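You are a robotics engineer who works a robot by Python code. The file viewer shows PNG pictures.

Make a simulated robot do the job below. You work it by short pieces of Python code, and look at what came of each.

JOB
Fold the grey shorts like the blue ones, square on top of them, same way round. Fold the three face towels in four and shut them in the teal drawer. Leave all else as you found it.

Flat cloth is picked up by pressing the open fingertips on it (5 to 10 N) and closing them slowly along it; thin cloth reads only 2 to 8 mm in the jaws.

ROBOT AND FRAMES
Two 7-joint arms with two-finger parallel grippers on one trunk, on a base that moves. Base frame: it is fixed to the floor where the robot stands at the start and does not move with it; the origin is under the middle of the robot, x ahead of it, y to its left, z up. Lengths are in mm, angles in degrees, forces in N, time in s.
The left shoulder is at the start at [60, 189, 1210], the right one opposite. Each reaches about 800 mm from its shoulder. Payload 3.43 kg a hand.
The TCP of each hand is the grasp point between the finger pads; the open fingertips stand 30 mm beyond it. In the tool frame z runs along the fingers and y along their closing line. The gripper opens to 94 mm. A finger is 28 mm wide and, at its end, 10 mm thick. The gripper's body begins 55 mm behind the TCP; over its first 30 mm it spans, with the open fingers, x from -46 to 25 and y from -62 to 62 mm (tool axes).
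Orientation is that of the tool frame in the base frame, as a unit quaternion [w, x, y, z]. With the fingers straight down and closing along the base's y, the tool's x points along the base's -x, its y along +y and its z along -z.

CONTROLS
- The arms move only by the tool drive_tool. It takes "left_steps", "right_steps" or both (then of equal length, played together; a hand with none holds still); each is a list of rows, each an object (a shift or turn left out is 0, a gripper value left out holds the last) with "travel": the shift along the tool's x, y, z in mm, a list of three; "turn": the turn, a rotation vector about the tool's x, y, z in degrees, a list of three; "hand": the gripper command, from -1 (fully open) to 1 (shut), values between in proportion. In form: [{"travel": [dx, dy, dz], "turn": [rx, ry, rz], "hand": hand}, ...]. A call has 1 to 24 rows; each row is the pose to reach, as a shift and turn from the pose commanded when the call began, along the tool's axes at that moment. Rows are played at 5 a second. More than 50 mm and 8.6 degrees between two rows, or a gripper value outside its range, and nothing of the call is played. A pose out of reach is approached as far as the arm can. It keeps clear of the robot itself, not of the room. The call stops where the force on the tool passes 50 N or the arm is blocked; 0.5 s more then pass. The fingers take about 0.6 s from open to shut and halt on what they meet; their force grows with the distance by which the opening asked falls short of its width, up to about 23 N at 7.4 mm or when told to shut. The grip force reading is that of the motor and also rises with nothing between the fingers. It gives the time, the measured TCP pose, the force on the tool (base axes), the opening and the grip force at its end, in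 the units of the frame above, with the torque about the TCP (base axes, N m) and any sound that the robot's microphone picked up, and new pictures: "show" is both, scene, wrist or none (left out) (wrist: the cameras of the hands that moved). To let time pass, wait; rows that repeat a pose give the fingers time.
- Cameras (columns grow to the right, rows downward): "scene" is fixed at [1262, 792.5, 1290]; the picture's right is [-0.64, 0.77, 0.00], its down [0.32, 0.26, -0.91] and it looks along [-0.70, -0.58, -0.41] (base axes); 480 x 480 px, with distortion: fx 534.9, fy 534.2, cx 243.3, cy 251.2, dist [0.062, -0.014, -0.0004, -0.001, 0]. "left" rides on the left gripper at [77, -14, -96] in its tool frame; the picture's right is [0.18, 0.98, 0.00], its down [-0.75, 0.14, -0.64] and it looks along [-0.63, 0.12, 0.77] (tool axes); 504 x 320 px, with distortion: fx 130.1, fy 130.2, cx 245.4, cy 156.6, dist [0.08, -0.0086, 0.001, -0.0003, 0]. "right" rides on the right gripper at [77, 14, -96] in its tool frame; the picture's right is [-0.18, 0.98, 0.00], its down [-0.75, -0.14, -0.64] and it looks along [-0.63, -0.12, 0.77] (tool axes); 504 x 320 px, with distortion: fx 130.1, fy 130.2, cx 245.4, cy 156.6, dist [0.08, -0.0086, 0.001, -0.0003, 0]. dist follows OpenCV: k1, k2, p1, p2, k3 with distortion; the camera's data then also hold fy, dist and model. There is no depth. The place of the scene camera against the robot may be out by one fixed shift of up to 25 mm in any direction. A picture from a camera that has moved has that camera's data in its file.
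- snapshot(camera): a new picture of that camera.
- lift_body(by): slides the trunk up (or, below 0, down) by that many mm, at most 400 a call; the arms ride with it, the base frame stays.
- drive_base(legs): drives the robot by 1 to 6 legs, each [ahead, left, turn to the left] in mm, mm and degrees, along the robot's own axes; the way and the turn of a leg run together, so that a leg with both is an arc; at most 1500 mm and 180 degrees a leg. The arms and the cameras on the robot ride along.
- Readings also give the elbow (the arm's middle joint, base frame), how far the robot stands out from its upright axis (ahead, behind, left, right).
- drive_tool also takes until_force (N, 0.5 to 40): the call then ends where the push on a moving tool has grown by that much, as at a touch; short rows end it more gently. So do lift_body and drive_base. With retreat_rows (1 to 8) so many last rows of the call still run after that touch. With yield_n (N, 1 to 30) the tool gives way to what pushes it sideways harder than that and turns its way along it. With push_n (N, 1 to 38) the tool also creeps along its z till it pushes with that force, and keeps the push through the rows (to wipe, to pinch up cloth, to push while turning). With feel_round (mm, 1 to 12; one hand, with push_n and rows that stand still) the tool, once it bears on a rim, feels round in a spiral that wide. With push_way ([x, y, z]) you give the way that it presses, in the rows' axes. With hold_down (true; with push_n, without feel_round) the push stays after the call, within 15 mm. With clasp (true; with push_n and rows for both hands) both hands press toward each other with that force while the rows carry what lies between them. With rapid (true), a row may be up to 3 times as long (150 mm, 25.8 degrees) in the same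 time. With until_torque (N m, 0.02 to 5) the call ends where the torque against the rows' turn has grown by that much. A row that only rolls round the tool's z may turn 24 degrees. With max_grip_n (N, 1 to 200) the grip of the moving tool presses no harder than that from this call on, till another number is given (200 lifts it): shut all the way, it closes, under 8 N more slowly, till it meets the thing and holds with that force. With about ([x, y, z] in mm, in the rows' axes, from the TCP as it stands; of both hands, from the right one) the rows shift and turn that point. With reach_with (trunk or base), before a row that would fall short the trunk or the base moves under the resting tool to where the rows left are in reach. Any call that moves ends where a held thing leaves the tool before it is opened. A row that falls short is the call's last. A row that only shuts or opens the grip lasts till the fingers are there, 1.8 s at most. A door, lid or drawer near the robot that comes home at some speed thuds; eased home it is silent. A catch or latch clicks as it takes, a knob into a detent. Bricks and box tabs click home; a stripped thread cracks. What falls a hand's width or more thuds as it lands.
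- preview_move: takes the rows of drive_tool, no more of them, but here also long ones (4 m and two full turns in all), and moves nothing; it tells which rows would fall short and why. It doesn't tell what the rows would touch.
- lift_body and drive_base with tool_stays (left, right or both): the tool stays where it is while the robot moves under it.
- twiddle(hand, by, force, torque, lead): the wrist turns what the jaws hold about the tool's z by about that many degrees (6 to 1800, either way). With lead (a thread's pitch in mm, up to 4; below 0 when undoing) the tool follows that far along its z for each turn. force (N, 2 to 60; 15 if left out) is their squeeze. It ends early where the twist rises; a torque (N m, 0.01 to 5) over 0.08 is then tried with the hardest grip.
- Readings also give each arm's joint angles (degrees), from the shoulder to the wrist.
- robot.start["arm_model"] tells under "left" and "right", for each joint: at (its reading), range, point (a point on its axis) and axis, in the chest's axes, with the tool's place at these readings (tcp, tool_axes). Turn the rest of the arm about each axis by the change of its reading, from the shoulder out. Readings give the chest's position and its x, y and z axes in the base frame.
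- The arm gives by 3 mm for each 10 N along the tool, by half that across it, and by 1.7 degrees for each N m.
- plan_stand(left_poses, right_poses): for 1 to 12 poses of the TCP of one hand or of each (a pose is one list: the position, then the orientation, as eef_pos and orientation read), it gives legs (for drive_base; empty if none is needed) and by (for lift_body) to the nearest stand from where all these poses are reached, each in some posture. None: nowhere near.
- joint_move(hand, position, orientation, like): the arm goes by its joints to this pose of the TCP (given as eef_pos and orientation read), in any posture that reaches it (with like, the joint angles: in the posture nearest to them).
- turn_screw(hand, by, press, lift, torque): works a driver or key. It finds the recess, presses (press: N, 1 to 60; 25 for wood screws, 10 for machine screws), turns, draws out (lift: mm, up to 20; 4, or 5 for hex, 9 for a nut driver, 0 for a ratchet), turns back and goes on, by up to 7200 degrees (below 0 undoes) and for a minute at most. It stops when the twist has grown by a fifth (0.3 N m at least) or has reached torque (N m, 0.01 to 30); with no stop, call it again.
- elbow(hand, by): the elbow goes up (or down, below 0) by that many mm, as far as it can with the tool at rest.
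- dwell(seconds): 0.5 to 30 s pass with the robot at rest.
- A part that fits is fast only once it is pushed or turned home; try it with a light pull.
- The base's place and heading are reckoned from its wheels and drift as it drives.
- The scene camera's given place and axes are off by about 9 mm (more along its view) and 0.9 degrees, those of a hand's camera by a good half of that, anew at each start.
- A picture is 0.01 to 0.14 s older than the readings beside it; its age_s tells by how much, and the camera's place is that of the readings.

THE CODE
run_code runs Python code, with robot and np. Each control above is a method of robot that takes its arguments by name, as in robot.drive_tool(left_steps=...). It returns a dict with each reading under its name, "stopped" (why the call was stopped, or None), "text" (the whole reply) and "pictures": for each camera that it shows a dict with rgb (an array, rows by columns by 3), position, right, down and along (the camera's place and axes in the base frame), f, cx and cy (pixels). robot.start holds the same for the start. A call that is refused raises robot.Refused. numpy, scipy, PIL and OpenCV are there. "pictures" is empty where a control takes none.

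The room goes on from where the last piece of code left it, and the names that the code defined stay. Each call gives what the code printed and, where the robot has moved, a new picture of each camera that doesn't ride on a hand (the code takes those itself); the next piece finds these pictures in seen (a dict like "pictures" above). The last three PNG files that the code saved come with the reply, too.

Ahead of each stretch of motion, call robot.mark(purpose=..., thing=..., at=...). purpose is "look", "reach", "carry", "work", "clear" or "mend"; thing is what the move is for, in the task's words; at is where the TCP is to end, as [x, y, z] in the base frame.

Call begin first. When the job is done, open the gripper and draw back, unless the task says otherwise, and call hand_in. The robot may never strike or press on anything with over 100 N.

Request:
begin()

```text
The code runs in /workdir/runs/start0.
time_s: 0.0
left_eef_pos: [341.4, 485.5, 1002.9]
left_orientation: [0.0, 0.002, 1.0, 0.0]
left_contact_force: [0.0, 0.0, 0.0]
left_wrist_torque: [0.0, 0.0, 0.0]
left_gripper_width: 94.0
left_grip_force: 0.0
left_joint angles: [46.5, 32.1, 19.0, 95.9, 0.0, 32.9, -46.7]
left_elbow: [217.9, 355.1, 1416.8]
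right_eef_pos: [347.6, 25.4, 1015.0]
right_orientation: [-0.003, 0.003, 1.0, -0.003]
right_contact_force: [0.0, 0.0, 0.0]
right_wrist_torque: [0.0, 0.0, 0.0]
right_gripper_width: 94.0
right_grip_force: 0.0
right_joint angles: [-36.5, 23.2, 22.0, 106.5, 0.1, 28.7, 36.7]
right_elbow: [220.2, -70.1, 1442.9]
trunk travel left (down, up): [-782.0, 208.0]
robot x, y, heading: [-0.1, 4.6, 0.1]
stands out: [400.0, 230.0, 550.0, 280.0]
chest position: [1.5, 1.8, 1209.2]
chest axes: [[1.0, 0.0, -0.0012], [0.0, 1.0, -0.0016], [0.0012, 0.0016, 1.0]]
at 0 s; pictures: scene
```

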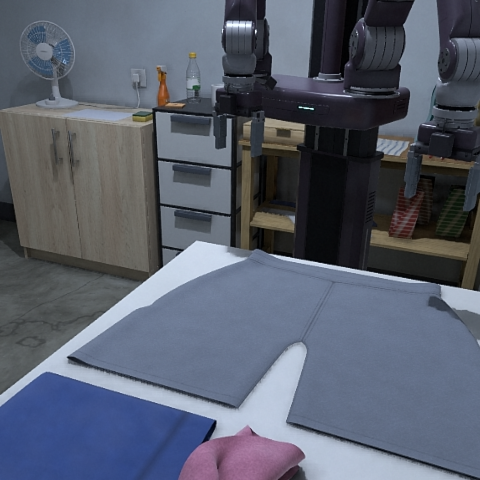

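```python
from PIL import Image
import os
print(os.getcwd())
def save(p,name,s=2):
    im=Image.fromarray(np.asarray(p['rgb']).astype(np.uint8))
    im=im.resize((im.width*s,im.height*s),Image.LANCZOS); im.save(name)
print(robot.start.keys())
for c in ['scene','left','right']:
    r=robot.snapshot(camera=c)
    p=r['pictures'][c]
    print({k:v for k,v in p.items() if k!='rgb'})
    save(p,c+'.png',2 if c=='scene' else 3)
    globals()['p0_'+c]=p
print(robot.start['arm_model'])
```

```text
/workdir/runs/start0
dict_keys(['stopped', 'text', 'time_s', 'left_eef_pos', 'left_orientation', 'left_contact_force', 'left_wrist_torque', 'left_gripper_width', 'left_grip_force', 'left_joint angles', 'left_elbow', 'right_eef_pos', 'right_orientation', 'right_contact_force', 'right_wrist_torque', 'right_gripper_width', 'right_grip_force', 'right_joint angles', 'right_elbow', 'trunk travel left (down, up)', 'robot x, y, heading', 'stands out', 'chest position', 'chest axes', 'pictures', 'arm_model'])
{'position': array([1262. ,  792.5, 1290. ]), 'right': array([-0.6385,  0.7696,  0.    ]), 'down': array([ 0.3164,  0.2625, -0.9116]), 'along': array([-0.7016, -0.582 , -0.4111]), 'f': 534.9, 'cx': 243.3, 'cy': 251.2, 'fy': 534.2, 'dist': array([ 0.062 , -0.014 , -0.0004, -0.001 ,  0.    ]), 'model': 'radial', 'age_s': 0.116}
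{'position': array([ 264.5,  471.7, 1099.5]), 'right': array([-0.1796,  0.9837,  0.0023]), 'down': array([0.7546, 0.1363, 0.6419]), 'along': array([ 0.6312,  0.117 , -0.7668]), 'f': 130.1, 'cx': 245.4, 'cy': 156.6, 'fy': 130.2, 'dist': array([ 0.08  , -0.0086,  0.001 , -0.0003,  0.    ]), 'model': 'radial', 'age_s': 0.049}
{'position': array([ 271.5,   40.8, 1112.6]), 'right': array([ 0.1893,  0.9819, -0.0042]), 'down': array([ 0.7585, -0.1435,  0.6356]), 'along': array([ 0.6235, -0.1236, -0.772 ]), 'f': 130.1, 'cx': 245.4, 'cy': 156.6, 'fy': 130.2, 'dist': array([ 0.08  , -0.0086,  0.001 , -0.0003,  0.    ]), 'model': 'radial', 'age_s': 0.024}
{'left': {'at': [46.51, 32.09, 18.96, 95.86, 0.01, 32.92, -46.75], 'range': [[-129.0, 129.0], [-18.0, 155.0], [-26.0, 95.0], [2.0, 147.0], [-164.0, 164.0], [-115.0, 55.0], [-172.0, 172.0]], 'point': [[58.6, 187.1, -99.2], [58.5, 186.9, 0.8], [116.4, 247.9, 135.4], [216.2, 353.2, 208.6], [268.8, 408.6, 155.2], [338.1, 481.7, 1.3], [338.4, 482.0, -68.7]], 'axis': [[-0.0012, -0.0016, 1.0], [-0.7255, 0.6882, 0.0002], [-0.7255, 0.6882, 0.0002], [-0.7255, 0.6882, 0.0002], [-0.3768, -0.3974, 0.8367], [-0.7256, 0.6881, 0.0], [-0.0034, -0.0036, 1.0]], 'slides': [False, False, False, False, False, False, False], 'tcp': [338.8, 482.5, -203.7], 'tool_axes': [[-1.0, 0.0039, -0.0033], [0.0039, 1.0, 0.0036], [0.0034, 0.0036, -1.0]]}, 'right': {'at': [-36.54, 23.22, 22.02, 106.5, 0.15, 28.66, 36.68], 'range': [[-129.0, 129.0], [-18.0, 155.0], [-26.0, 95.0], [2.0, 147.0], [-164.0, 164.0], [-115.0, 55.0], [-172.0, 172.0]], 'point': [[58.6, -190.6, -99.8], [58.5, -190.7, 0.2], [108.6, -153.7, 146.2], [218.7, -72.2, 233.6], [276.2, -29.5, 173.9], [346.4, 22.6, 12.1], [346.0, 22.5, -57.9]], 'axis': [[0.0012, 0.0016, -1.0], [-0.5954, 0.8034, 0.0005], [-0.5954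, 0.8034, 0.0005], [-0.5954, 0.8034, 0.0005], [0.3815, 0.2833, -0.8799], [-0.5936, 0.8047, 0.0017], [-0.0052, -0.0017, -1.0]], 'slides': [False, False, False, False, False, False, False], 'tcp': [345.3, 22.3, -192.9], 'tool_axes': [[-1.0, 0.0046, 0.0051], [0.0046, 1.0, -0.0017], [-0.0052, -0.0017, -1.0]]}}
at 0 s; pictures: scene.png, left.png, right.png
```

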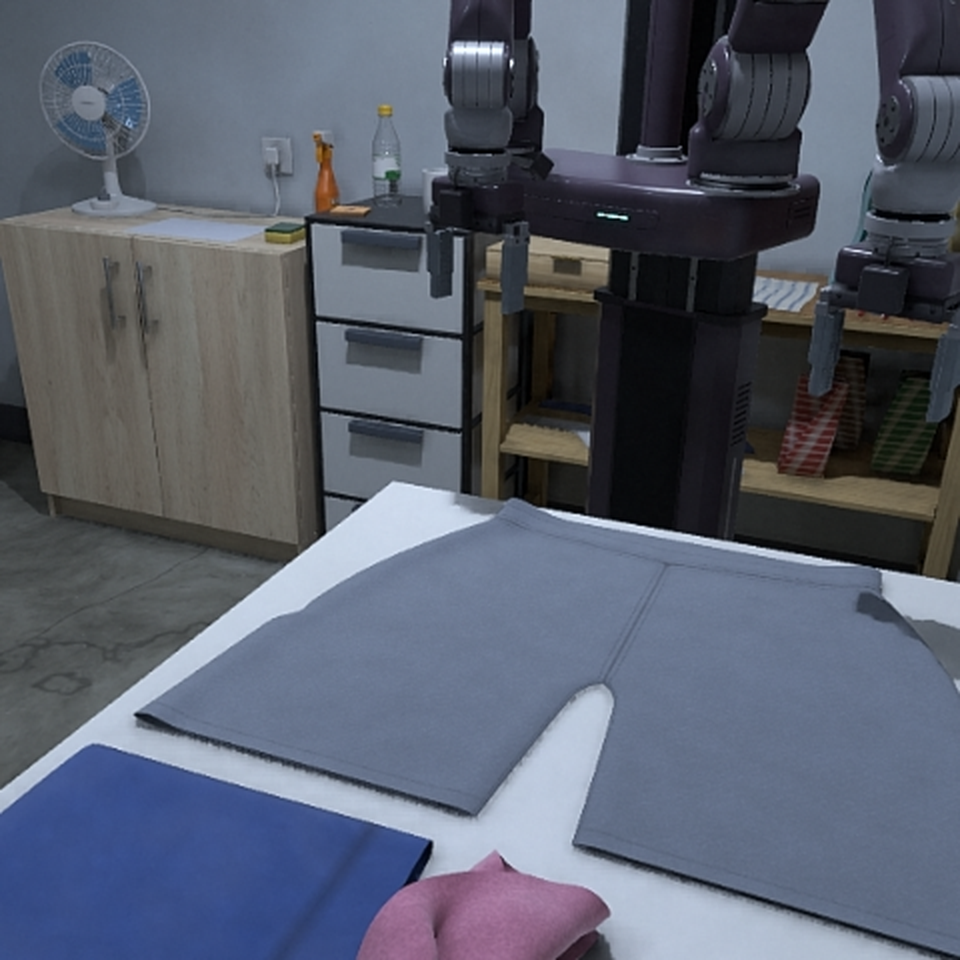

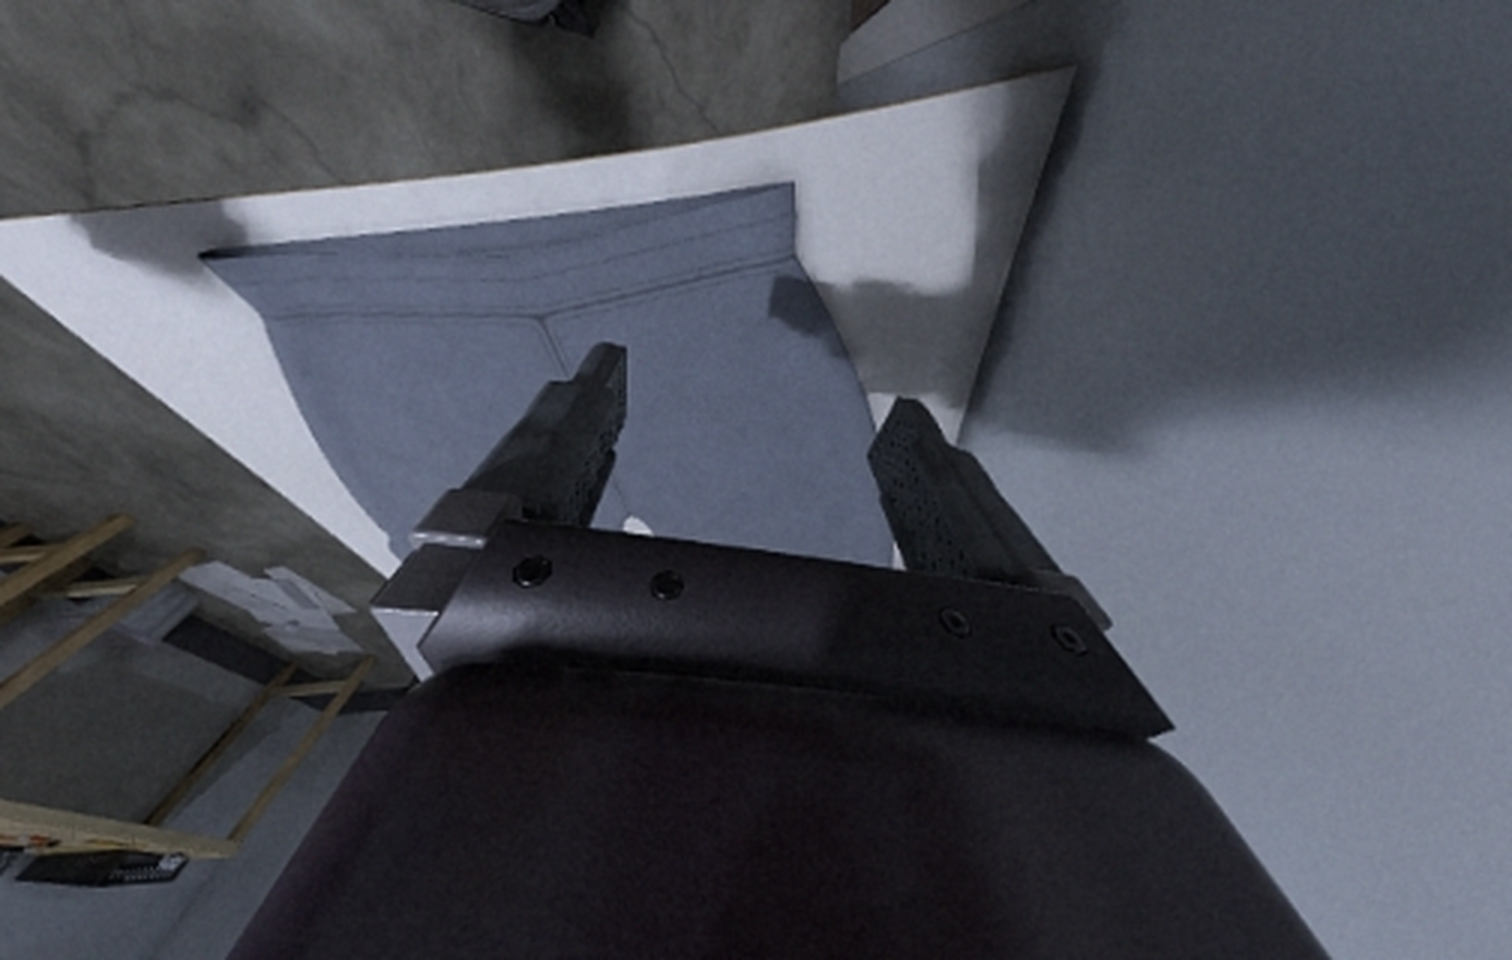

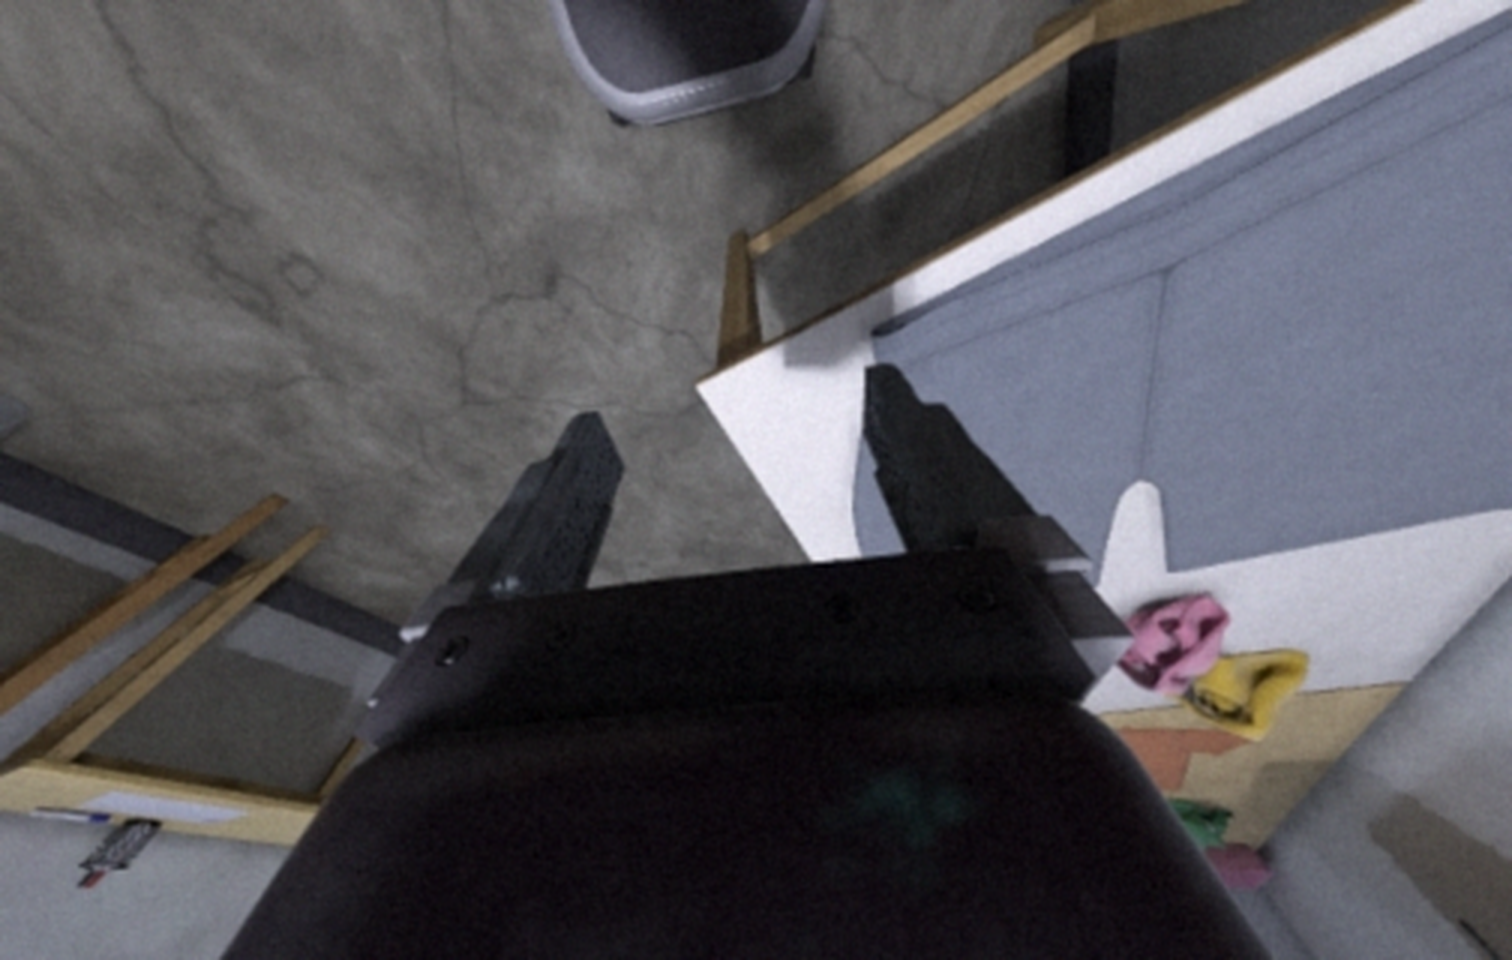

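```python
import cv2
def K(p): return np.array([[p['f'],0,p['cx']],[0,p['fy'],p['cy']],[0,0,1.]])
def Rm(p): return np.array([p['right'],p['down'],p['along']],float)
def ray(p,u,v):
    q=cv2.undistortPointsIter(np.array([[[u,v]]],float),K(p),np.array(p['dist'],float),None,None,(cv2.TERM_CRITERIA_COUNT|cv2.TERM_CRITERIA_EPS,100,1e-9))[0,0]
    d=Rm(p).T@np.array([q[0],q[1],1.]); return np.array(p['position'],float),d/np.linalg.norm(d)
def onz(p,u,v,z):
    o,d=ray(p,u,v); return o+d*(z-o[2])/d[2]
def tri(*obs):
    A=np.zeros((3,3));b=np.zeros(3);rs=[]
    for p,u,v in obs:
        o,d=ray(p,u,v);M=np.eye(3)-np.outer(d,d);A+=M;b+=M@o;rs.append((o,M))
    x=np.linalg.solve(A,b); return x.round(1),[round(float(np.linalg.norm(M@(x-o))),1) for o,M in rs]
def proj(p,X):
    X=np.asarray(X,float);c=(X-np.array(p['position']))@Rm(p).T
    x=c[...,0]/c[...,2];y=c[...,1]/c[...,2];k1,k2,p1,p2,k3=p['dist'];r2=x*x+y*y
    f=1+k1*r2+k2*r2**2+k3*r2**3
    u=(x*f+2*p1*x*y+p2*(r2+2*x*x))*p['f']+p['cx'];v=(y*f+p1*(r2+2*y*y)+2*p2*x*y)*p['fy']+p['cy']
    bad=(c[...,2]<=0)|(r2>7)
    return np.stack([np.where(bad,-1e4,u),np.where(bad,-1e4,v)],-1)
def top(p,z,xr,yr,name=None,s=1.0,grid=100,gain=1.0):
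    # top view: x up, y to the left
    xs=np.arange(xr[1],xr[0],-1/s);ys=np.arange(yr[1],yr[0],-1/s)
    X,Y=np.meshgrid(xs,ys,indexing='ij');uv=proj(p,np.stack([X,Y,np.full_like(X,z)],-1)).astype(np.float32)
    im=cv2.remap(np.asarray(p['rgb']).astype(np.uint8),uv[...,0],uv[...,1],cv2.INTER_CUBIC)
    im=np.clip(im.astype(float)*gain,0,255).astype(np.uint8)
    if grid:
        ov=im.copy()
        for x in range(int(np.ceil(xr[0]/grid)*grid),int(xr[1])+1,grid):
            r=int((xr[1]-x)*s);cv2.line(ov,(0,r),(im.shape[1],r),(255,255,0),1)
        for y in range(int(np.ceil(yr[0]/grid)*grid),int(yr[1])+1,grid):
            c=int((yr[1]-y)*s);cv2.line(ov,(c,0),(c,im.shape[0]),(255,255,0),1)
        im=cv2.addWeighted(im,0.72,ov,0.28,0)
        for x in range(int(np.ceil(xr[0]/grid)*grid),int(xr[1])+1,grid):
            r=int((xr[1]-x)*s);cv2.putText(im,str(x),(2,r-2),0,0.4,(255,60,60),1)
        for y in range(int(np.ceil(yr[0]/grid)*grid),int(yr[1])+1,grid):
            c=int((yr[1]-y)*s);cv2.putText(im,str(y),(c+2,12),0,0.4,(255,60,60),1)
    if name: Image.fromarray(im).save(name)
    return im
S,L,R=p0_scene,p0_left,p0_right
def q(u,s): return (u+0.5)/s-0.5
print('table corner',tri((S,q(394,2),q(482,2)),(R,q(697,3),q(385,3))))
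print('waist R',tri((S,q(514,2),q(499,2)),(R,q(872,3),q(333,3)),(L,q(200,3),q(256,3))))
print('waist L',tri((S,q(880,2),q(570,2)),(L,q(794,3),q(182,3))))
print('seam',tri((S,q(668,2),q(565,2)),(R,q(1166,3),q(270,3)),(L,q(541,3),q(317,3))))
print('crotch',tri((S,q(600,2),q(684,2)),(R,q(1143,3),q(481,3)),(L,q(633,3),q(516,3))))
print('hem in',tri((S,q(574,2),q(845,2)),(R,q(1168,3),q(573,3))))
```

```text
table corner (array([431.5, -32.8, 788.7]), [5.9, 5.9])
waist R (array([405. , 126.1, 794.3]), [11.0, 3.3, 12.8])
waist L (array([285.4, 500.3, 793.6]), [11.5, 11.5])
seam (array([406.6, 329.3, 782.9]), [10.5, 4.3, 12.9])
crotch (array([625.9, 399.6, 783.2]), [13.2, 2.4, 15.0])
hem in (array([793.9, 481.3, 788. ]), [1.5, 1.5])
at 0 s; pictures: none, as the robot has not moved
```

```python
top(S,785,(100,1400),(-300,1100),'a.png',0.75)
top(R,785,(100,2300),(-300,1900),'b.png',0.55)
top(L,785,(100,1400),(-300,1100),'c.png',0.75)
```

```text
at 0 s; pictures: a.png, b.png, c.png
```

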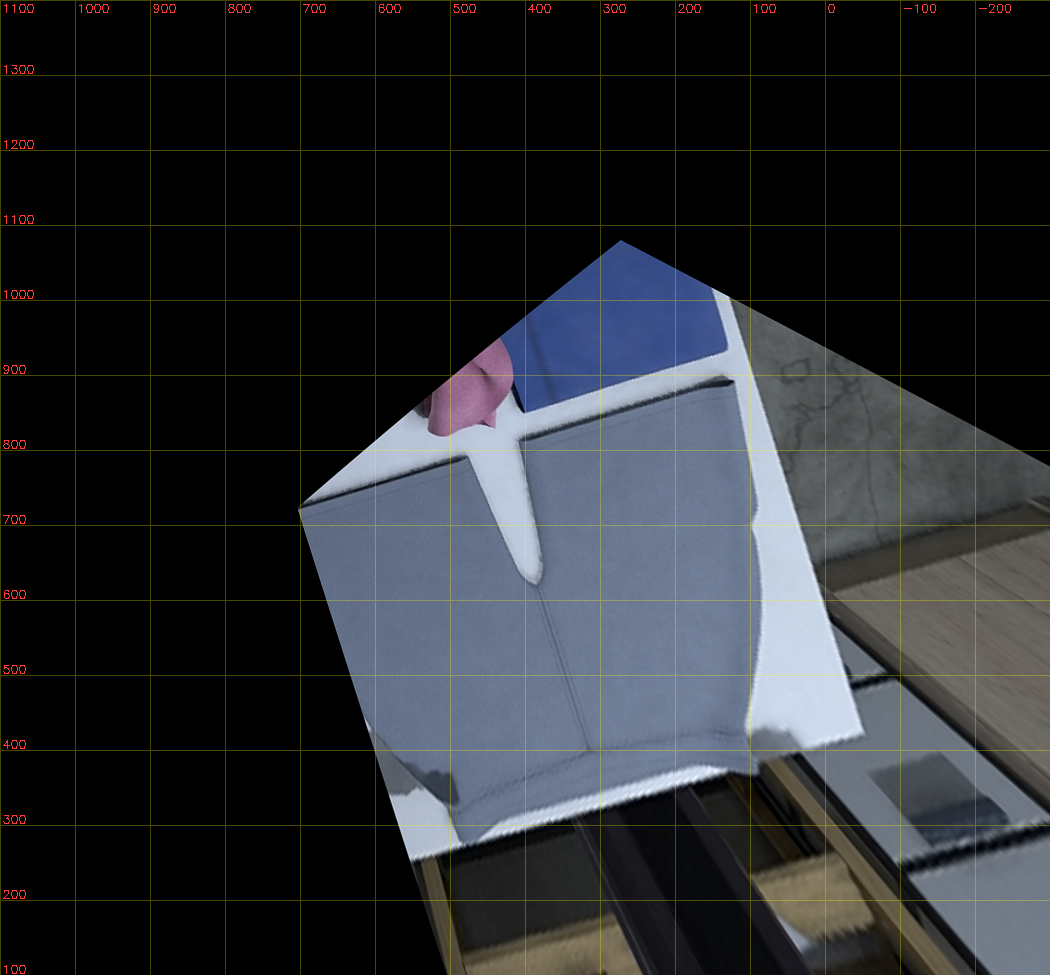

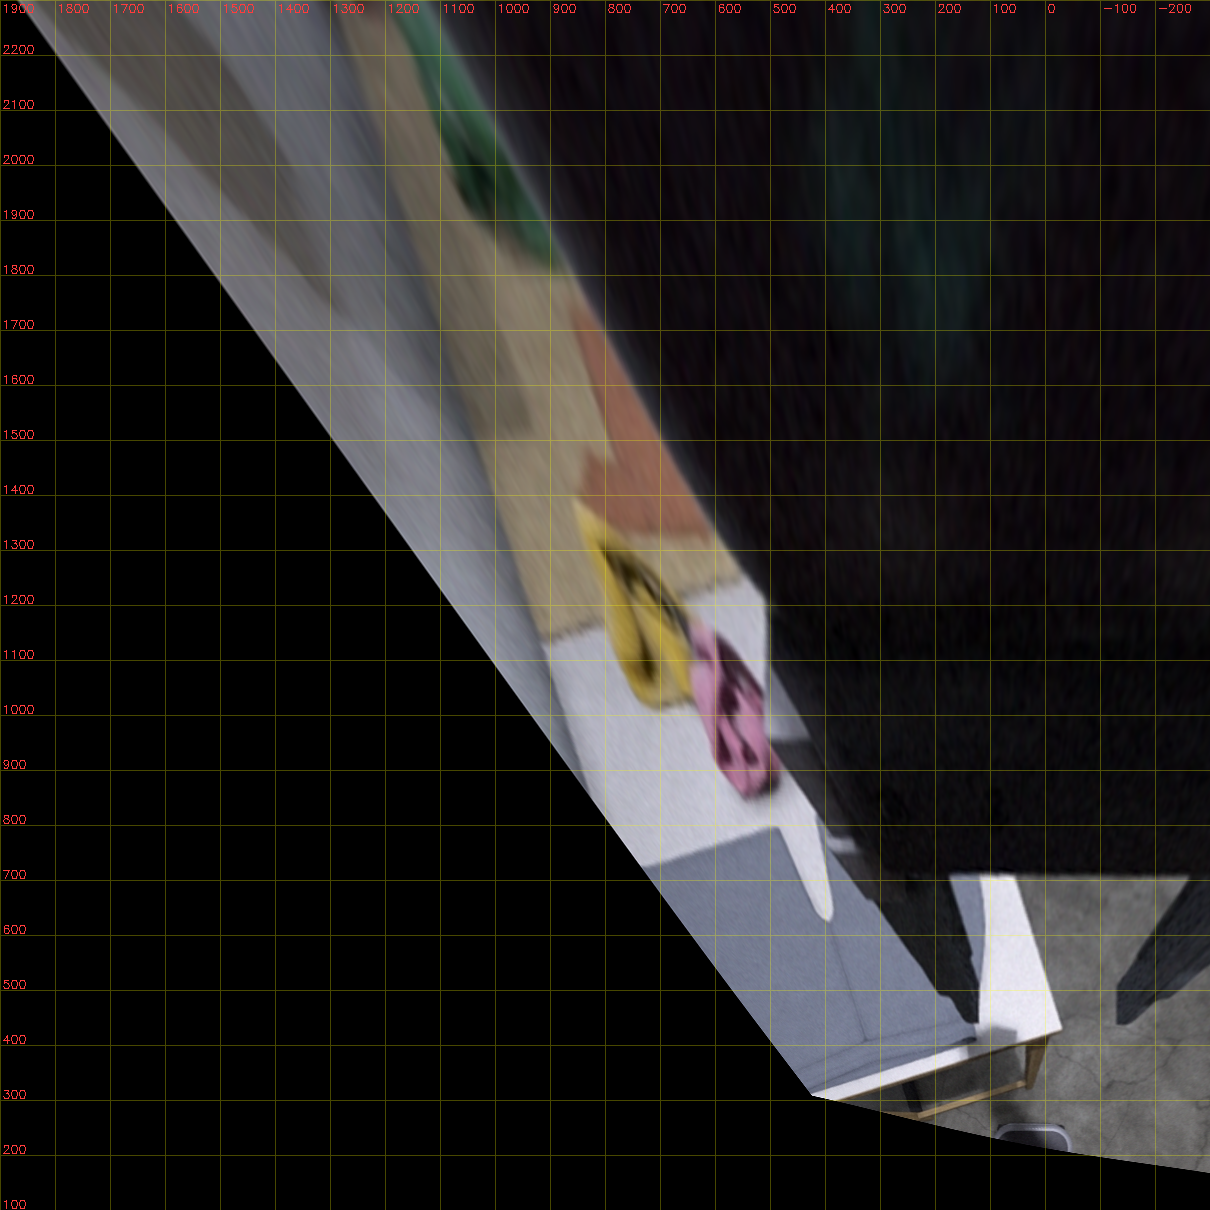

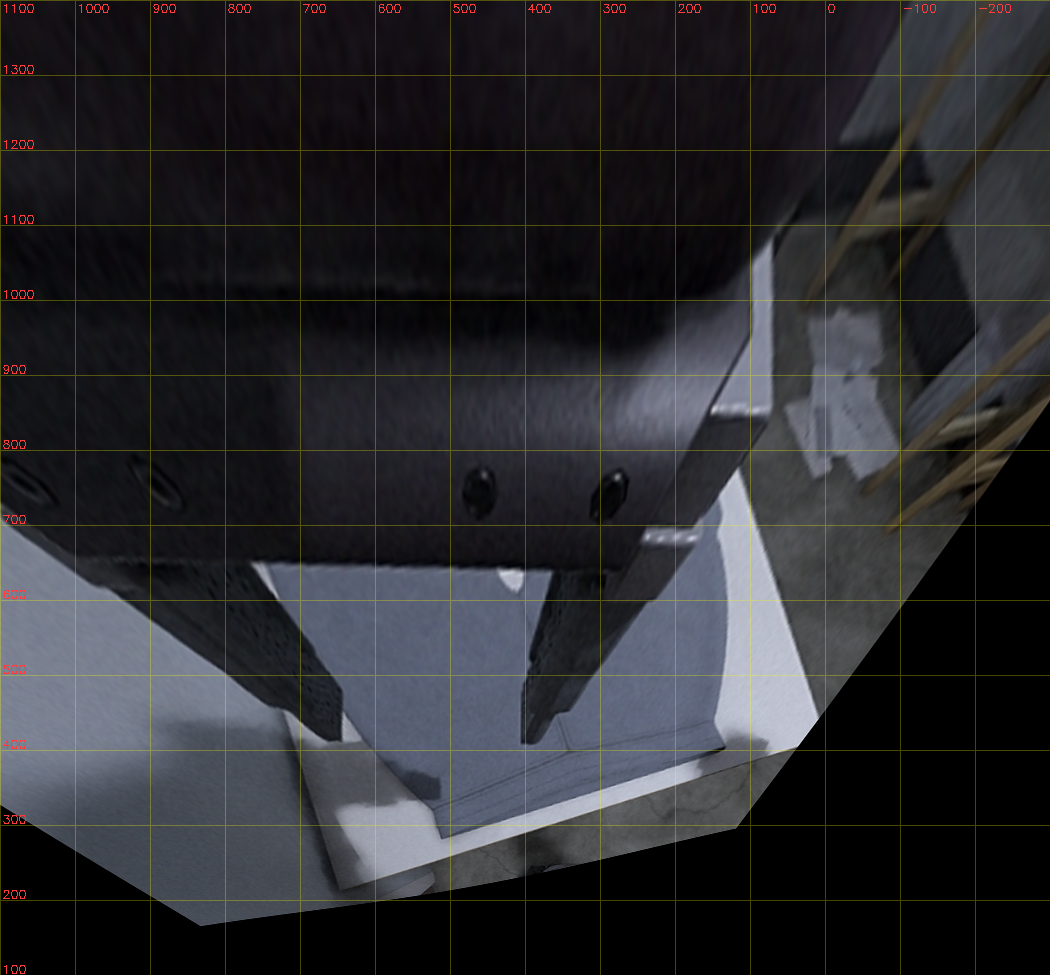

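```python
def crop(p,box,s,name,gain=1.0,gamma=1.0):
    a=np.asarray(p['rgb']).astype(float)
    a=(np.clip(a*gain/255,0,1)**gamma*255).astype(np.uint8)
    im=Image.fromarray(a).crop(box); im=im.resize((int(im.width*s),int(im.height*s)),Image.BICUBIC); im.save(name)
def avg(c,n=6):
    ps=[robot.snapshot(camera=c)['pictures'][c] for i in range(n)]
    p=dict(ps[-1]); p['rgb']=np.mean([np.asarray(x['rgb'],float) for x in ps],0).round().astype(np.uint8); return p
S=avg('scene');R=avg('right');L=avg('left')
crop(S,(0,330,320,480),4.5,'a.png',1.5)
crop(R,(340,160,504,320),7,'b.png',1.3)
crop(L,(0,140,200,320),6,'c.png',1.8)
```

```text
at 0 s; pictures: a.png, b.png, c.png
```

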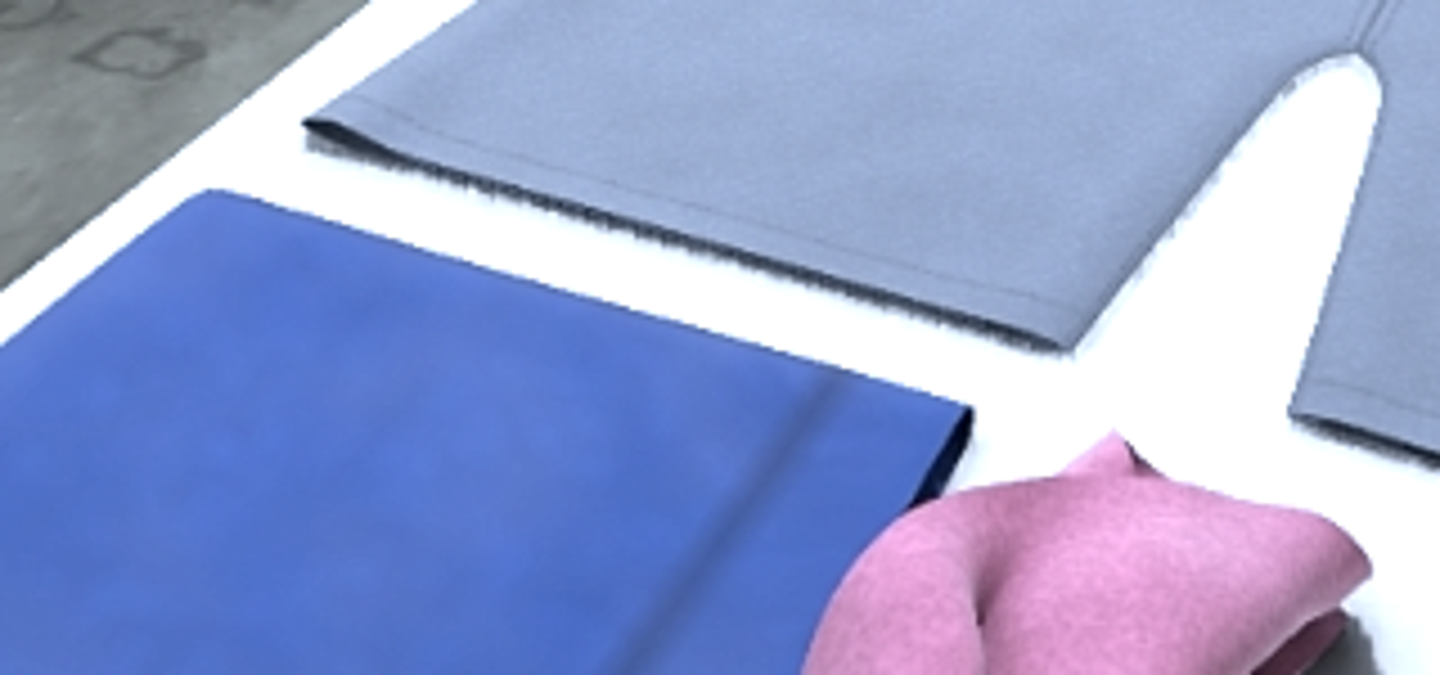

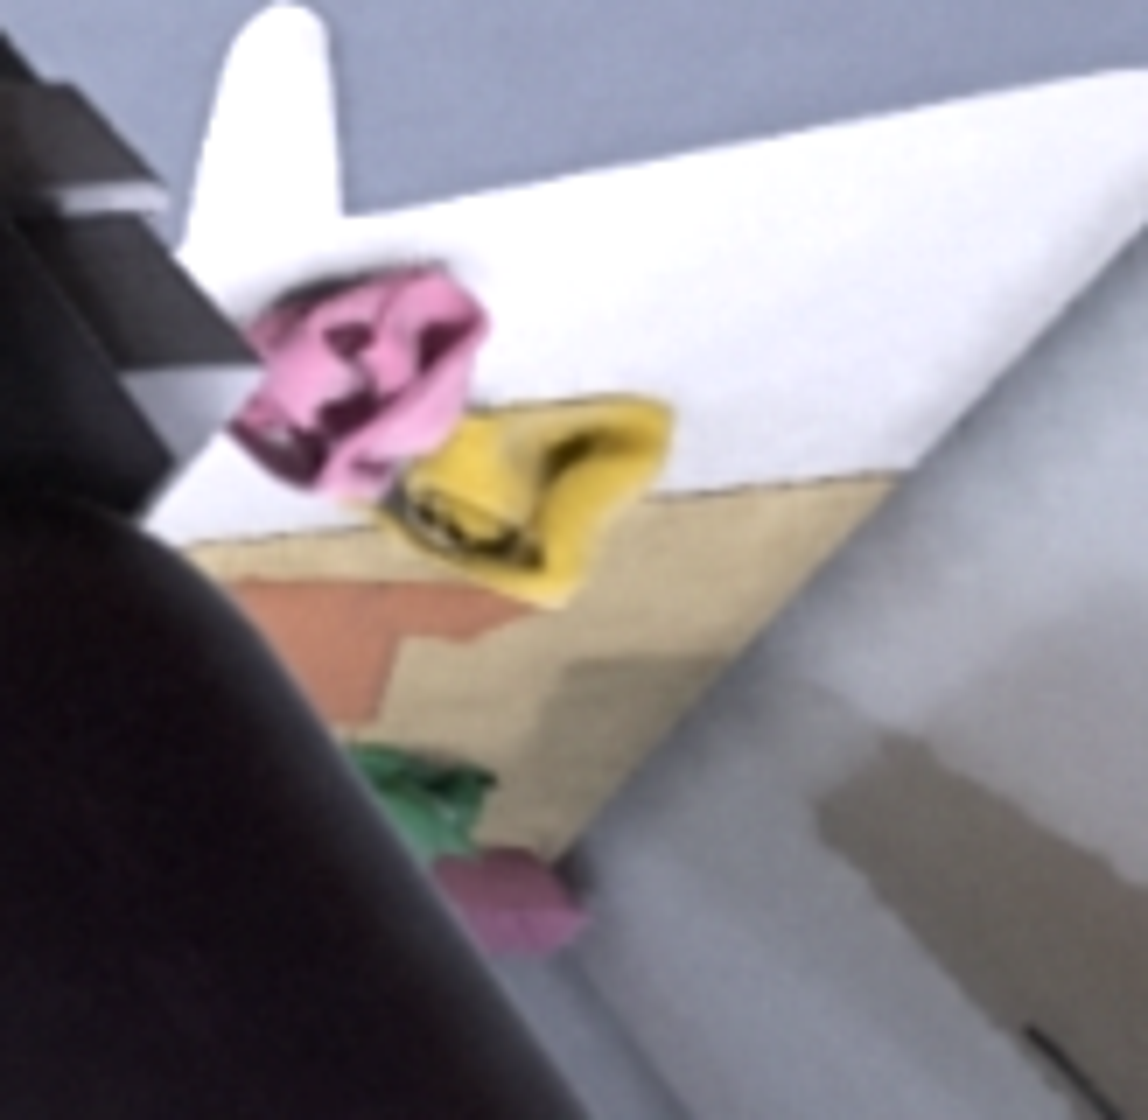

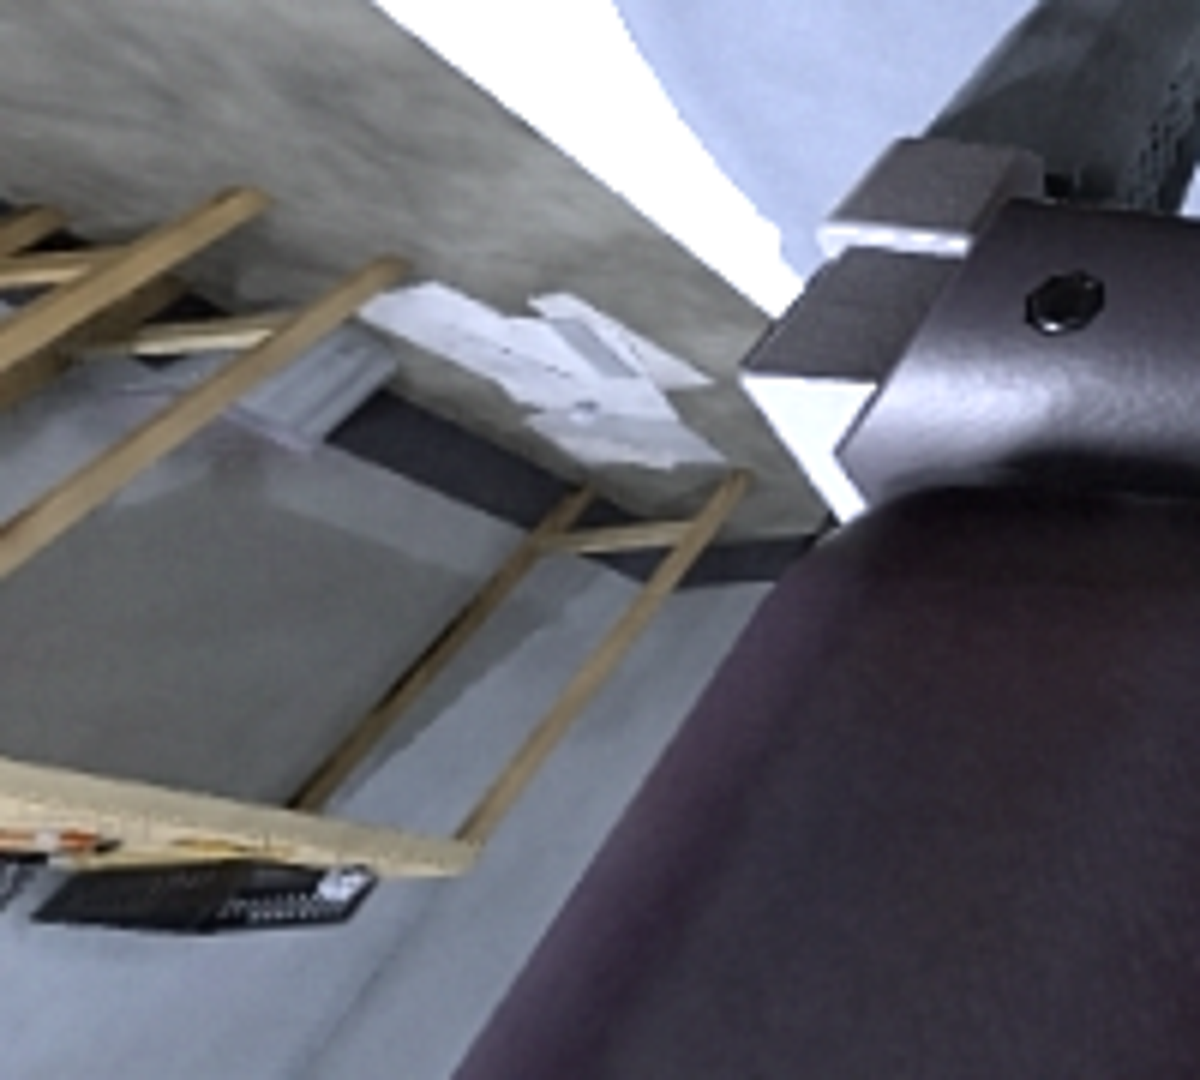

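```python
top(R,0,(-800,3000),(-2500,1300),'a.png',0.28,200,1.6)
top(L,0,(-800,3000),(-2500,1300),'b.png',0.28,200,1.8)
top(S,0,(-2500,1300),(-2500,1300),'c.png',0.28,200,1.4)
```

```text
at 0 s; pictures: a.png, b.png, c.png
```

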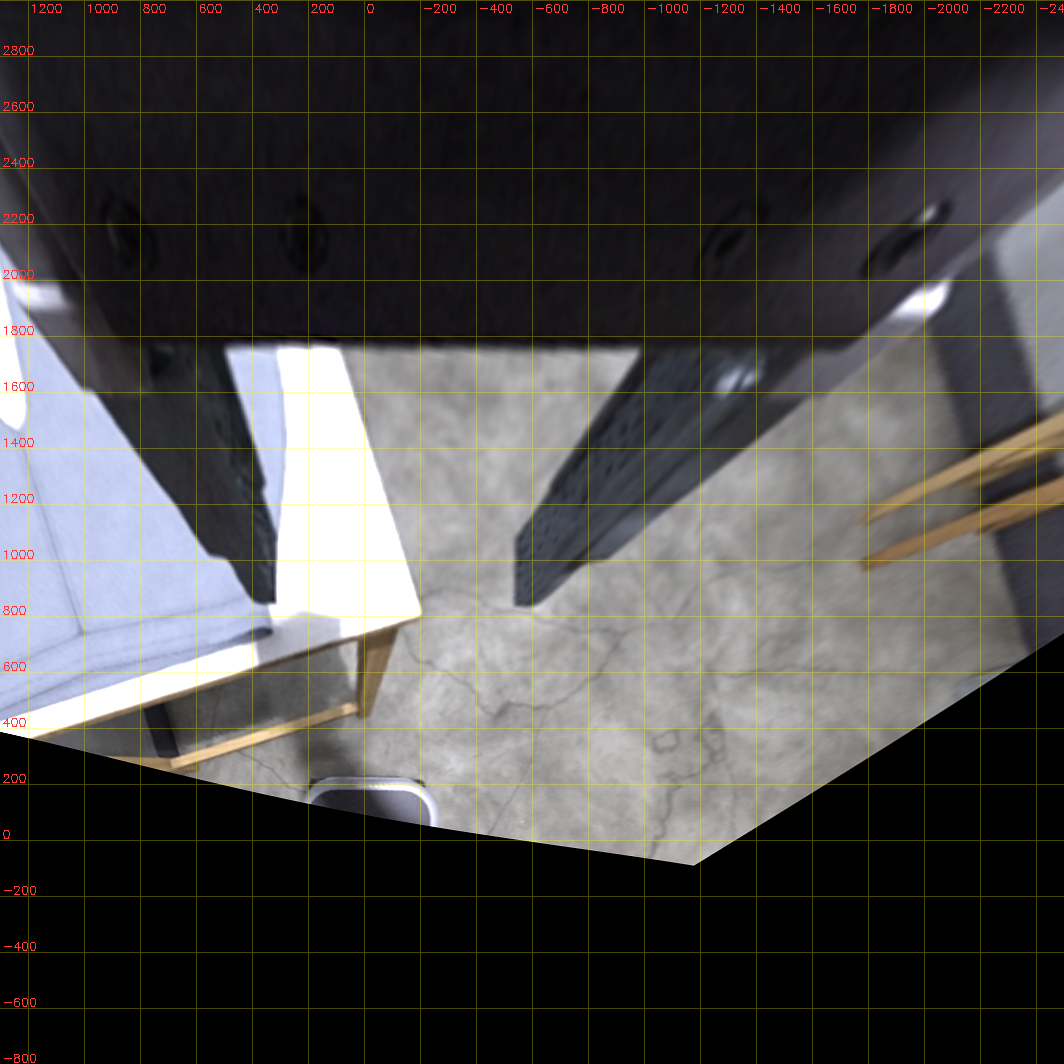

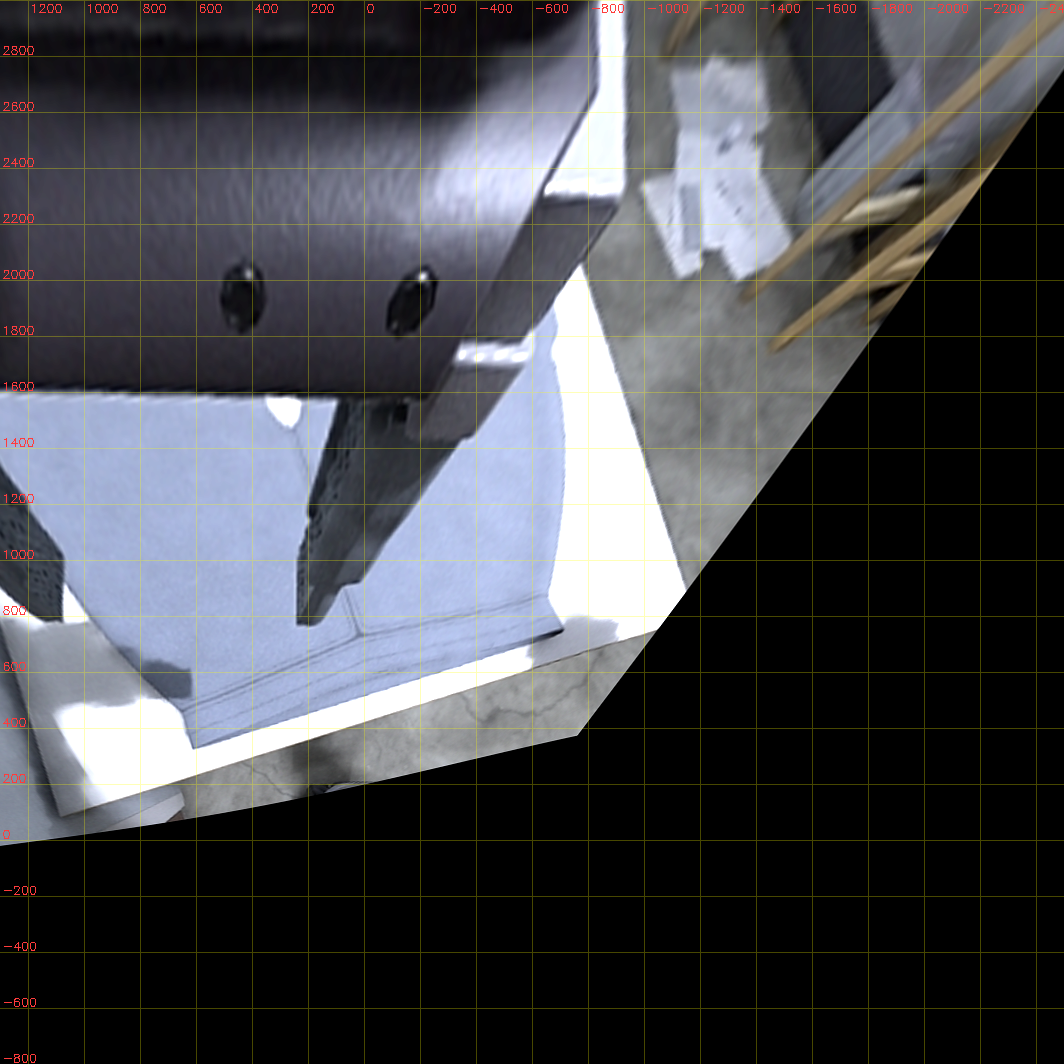

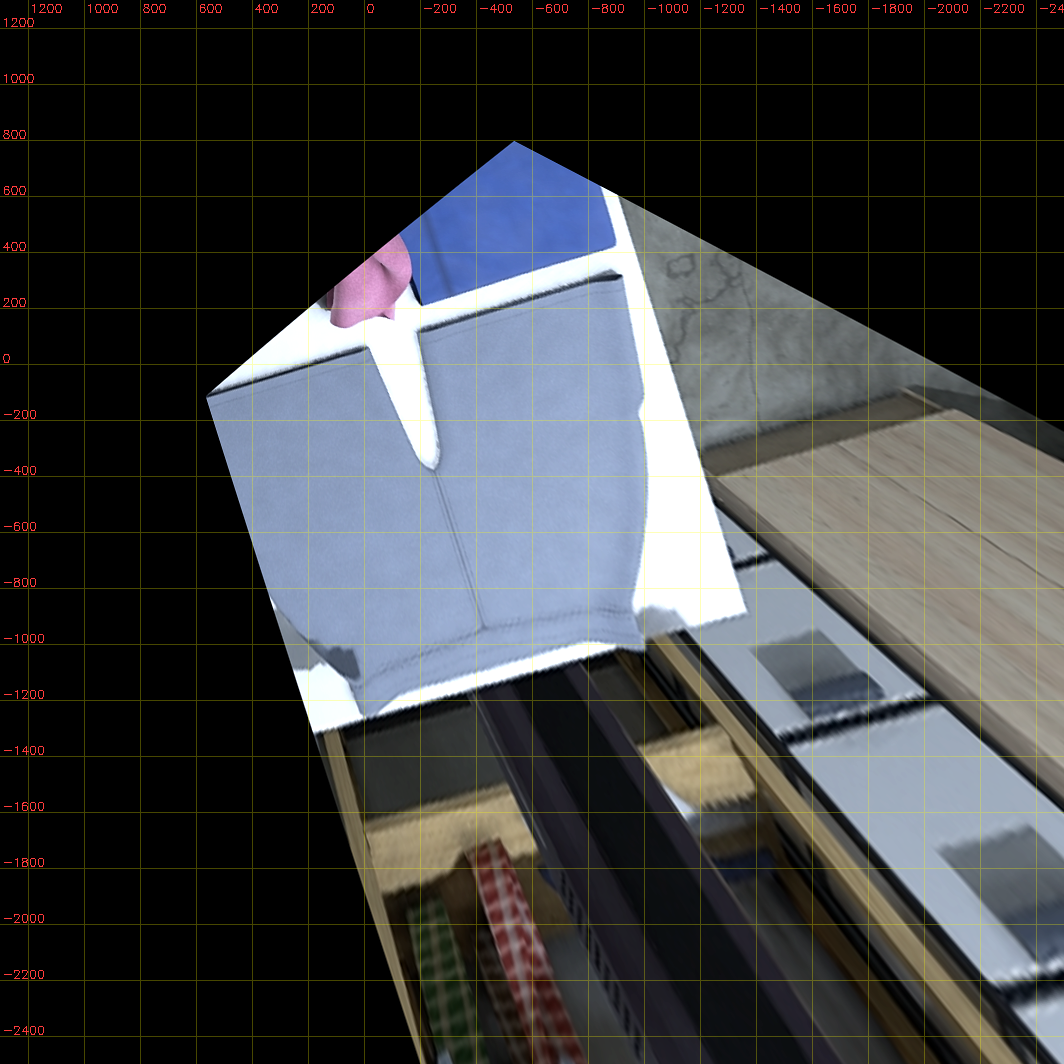

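```python
from scipy.spatial.transform import Rotation as Rot, Slerp
TH=np.radians(17.4); O=np.array([429.,-32.,0.])
def RT(): return Rot.from_euler('z',TH)
def t2b(p): return RT().apply(np.asarray(p,float))+O
def b2t(p): return RT().inv().apply(np.asarray(p,float)-O)
def pT(p):
    q_=dict(p); q_['position']=b2t(p['position'])
    for k in('right','down','along'): q_[k]=RT().inv().apply(np.array(p[k],float))
    return q_
st=dict(robot.start)
def upd(r):
    for k,v in r.items():
        if k!='pictures': st[k]=v
    return r
def basepose():
    x,y,h=st['robot x, y, heading']; t=b2t([x,y,0]); return np.array([t[0],t[1],h-np.degrees(TH)])
def leg(p0,p1):
    th=np.radians(p1[2]-p0[2]); h=np.radians(p0[2]); d=np.array(p1[:2])-np.array(p0[:2])
    d=np.array([[np.cos(h),np.sin(h)],[-np.sin(h),np.cos(h)]])@d
    if abs(th)>1e-4:
        V=np.array([[np.sin(th),-(1-np.cos(th))],[1-np.cos(th),np.sin(th)]])/th; d=np.linalg.solve(V,d)
    return [float(d[0]),float(d[1]),float(np.degrees(th))]
def drive(*goals,**kw):
    p=basepose();legs=[]
    for g in goals: legs.append(leg(p,g)); p=np.array(g,float)
    r=upd(robot.drive_base(legs=legs,**kw)); print('legs',np.round(legs,1),'stopped',r['stopped'],'base',basepose().round(1)); return r
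print(basepose())
robot.mark(purpose='reach',thing='grey shorts',at=t2b([425,-105,1015]).tolist())
r=drive((450,-450,90))
print(r['text'])
L1=avg('left');R1=avg('right')
save(L1,'a.png',3);save(R1,'b.png',3)
```

```text
[-398.51963197  163.24359998  -17.3       ]
legs [[  371.9 -1158.9   107.3]] stopped None base [ 436.2 -448.4   87.1]
time_s: 6.2
left_eef_pos: [420.5, -119.4, 1002.6]
left_orientation: [-0.001, 0.789, -0.615, 0.0]
left_contact_force: [0.1, 0.4, -0.1]
left_wrist_torque: [-0.05, 0.01, 0.0]
left_gripper_width: 94.0
left_grip_force: 0.0
left_joint angles: [46.6, 32.2, 18.9, 95.7, 0.0, 33.1, -46.8]
left_elbow: [578.0, -206.1, 1417.0]
right_eef_pos: [864.8, 0.5, 1015.4]
right_orientation: [0.0, 0.789, -0.615, 0.006]
right_contact_force: [-0.3, 0.4, 0.2]
right_wrist_torque: [-0.06, -0.04, 0.0]
right_gripper_width: 94.0
right_grip_force: 0.0
right_joint angles: [-36.6, 23.3, 22.0, 106.4, 0.1, 28.8, 36.8]
right_elbow: [989.0, -97.9, 1443.0]
trunk travel left (down, up): [-782.0, 208.0]
robot x, y, heading: [979.3, -329.5, 104.5]
stands out: [400.0, 230.0, 550.0, 280.0]
chest position: [973.8, -328.8, 1209.3]
chest axes: [[-0.2477, 0.9688, -0.0008], [-0.9688, -0.2477, -0.002], [-0.0021, 0.0003, 1.0]]
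cut short: leg 1
at 6 s; pictures: scene, a.png, b.png
```

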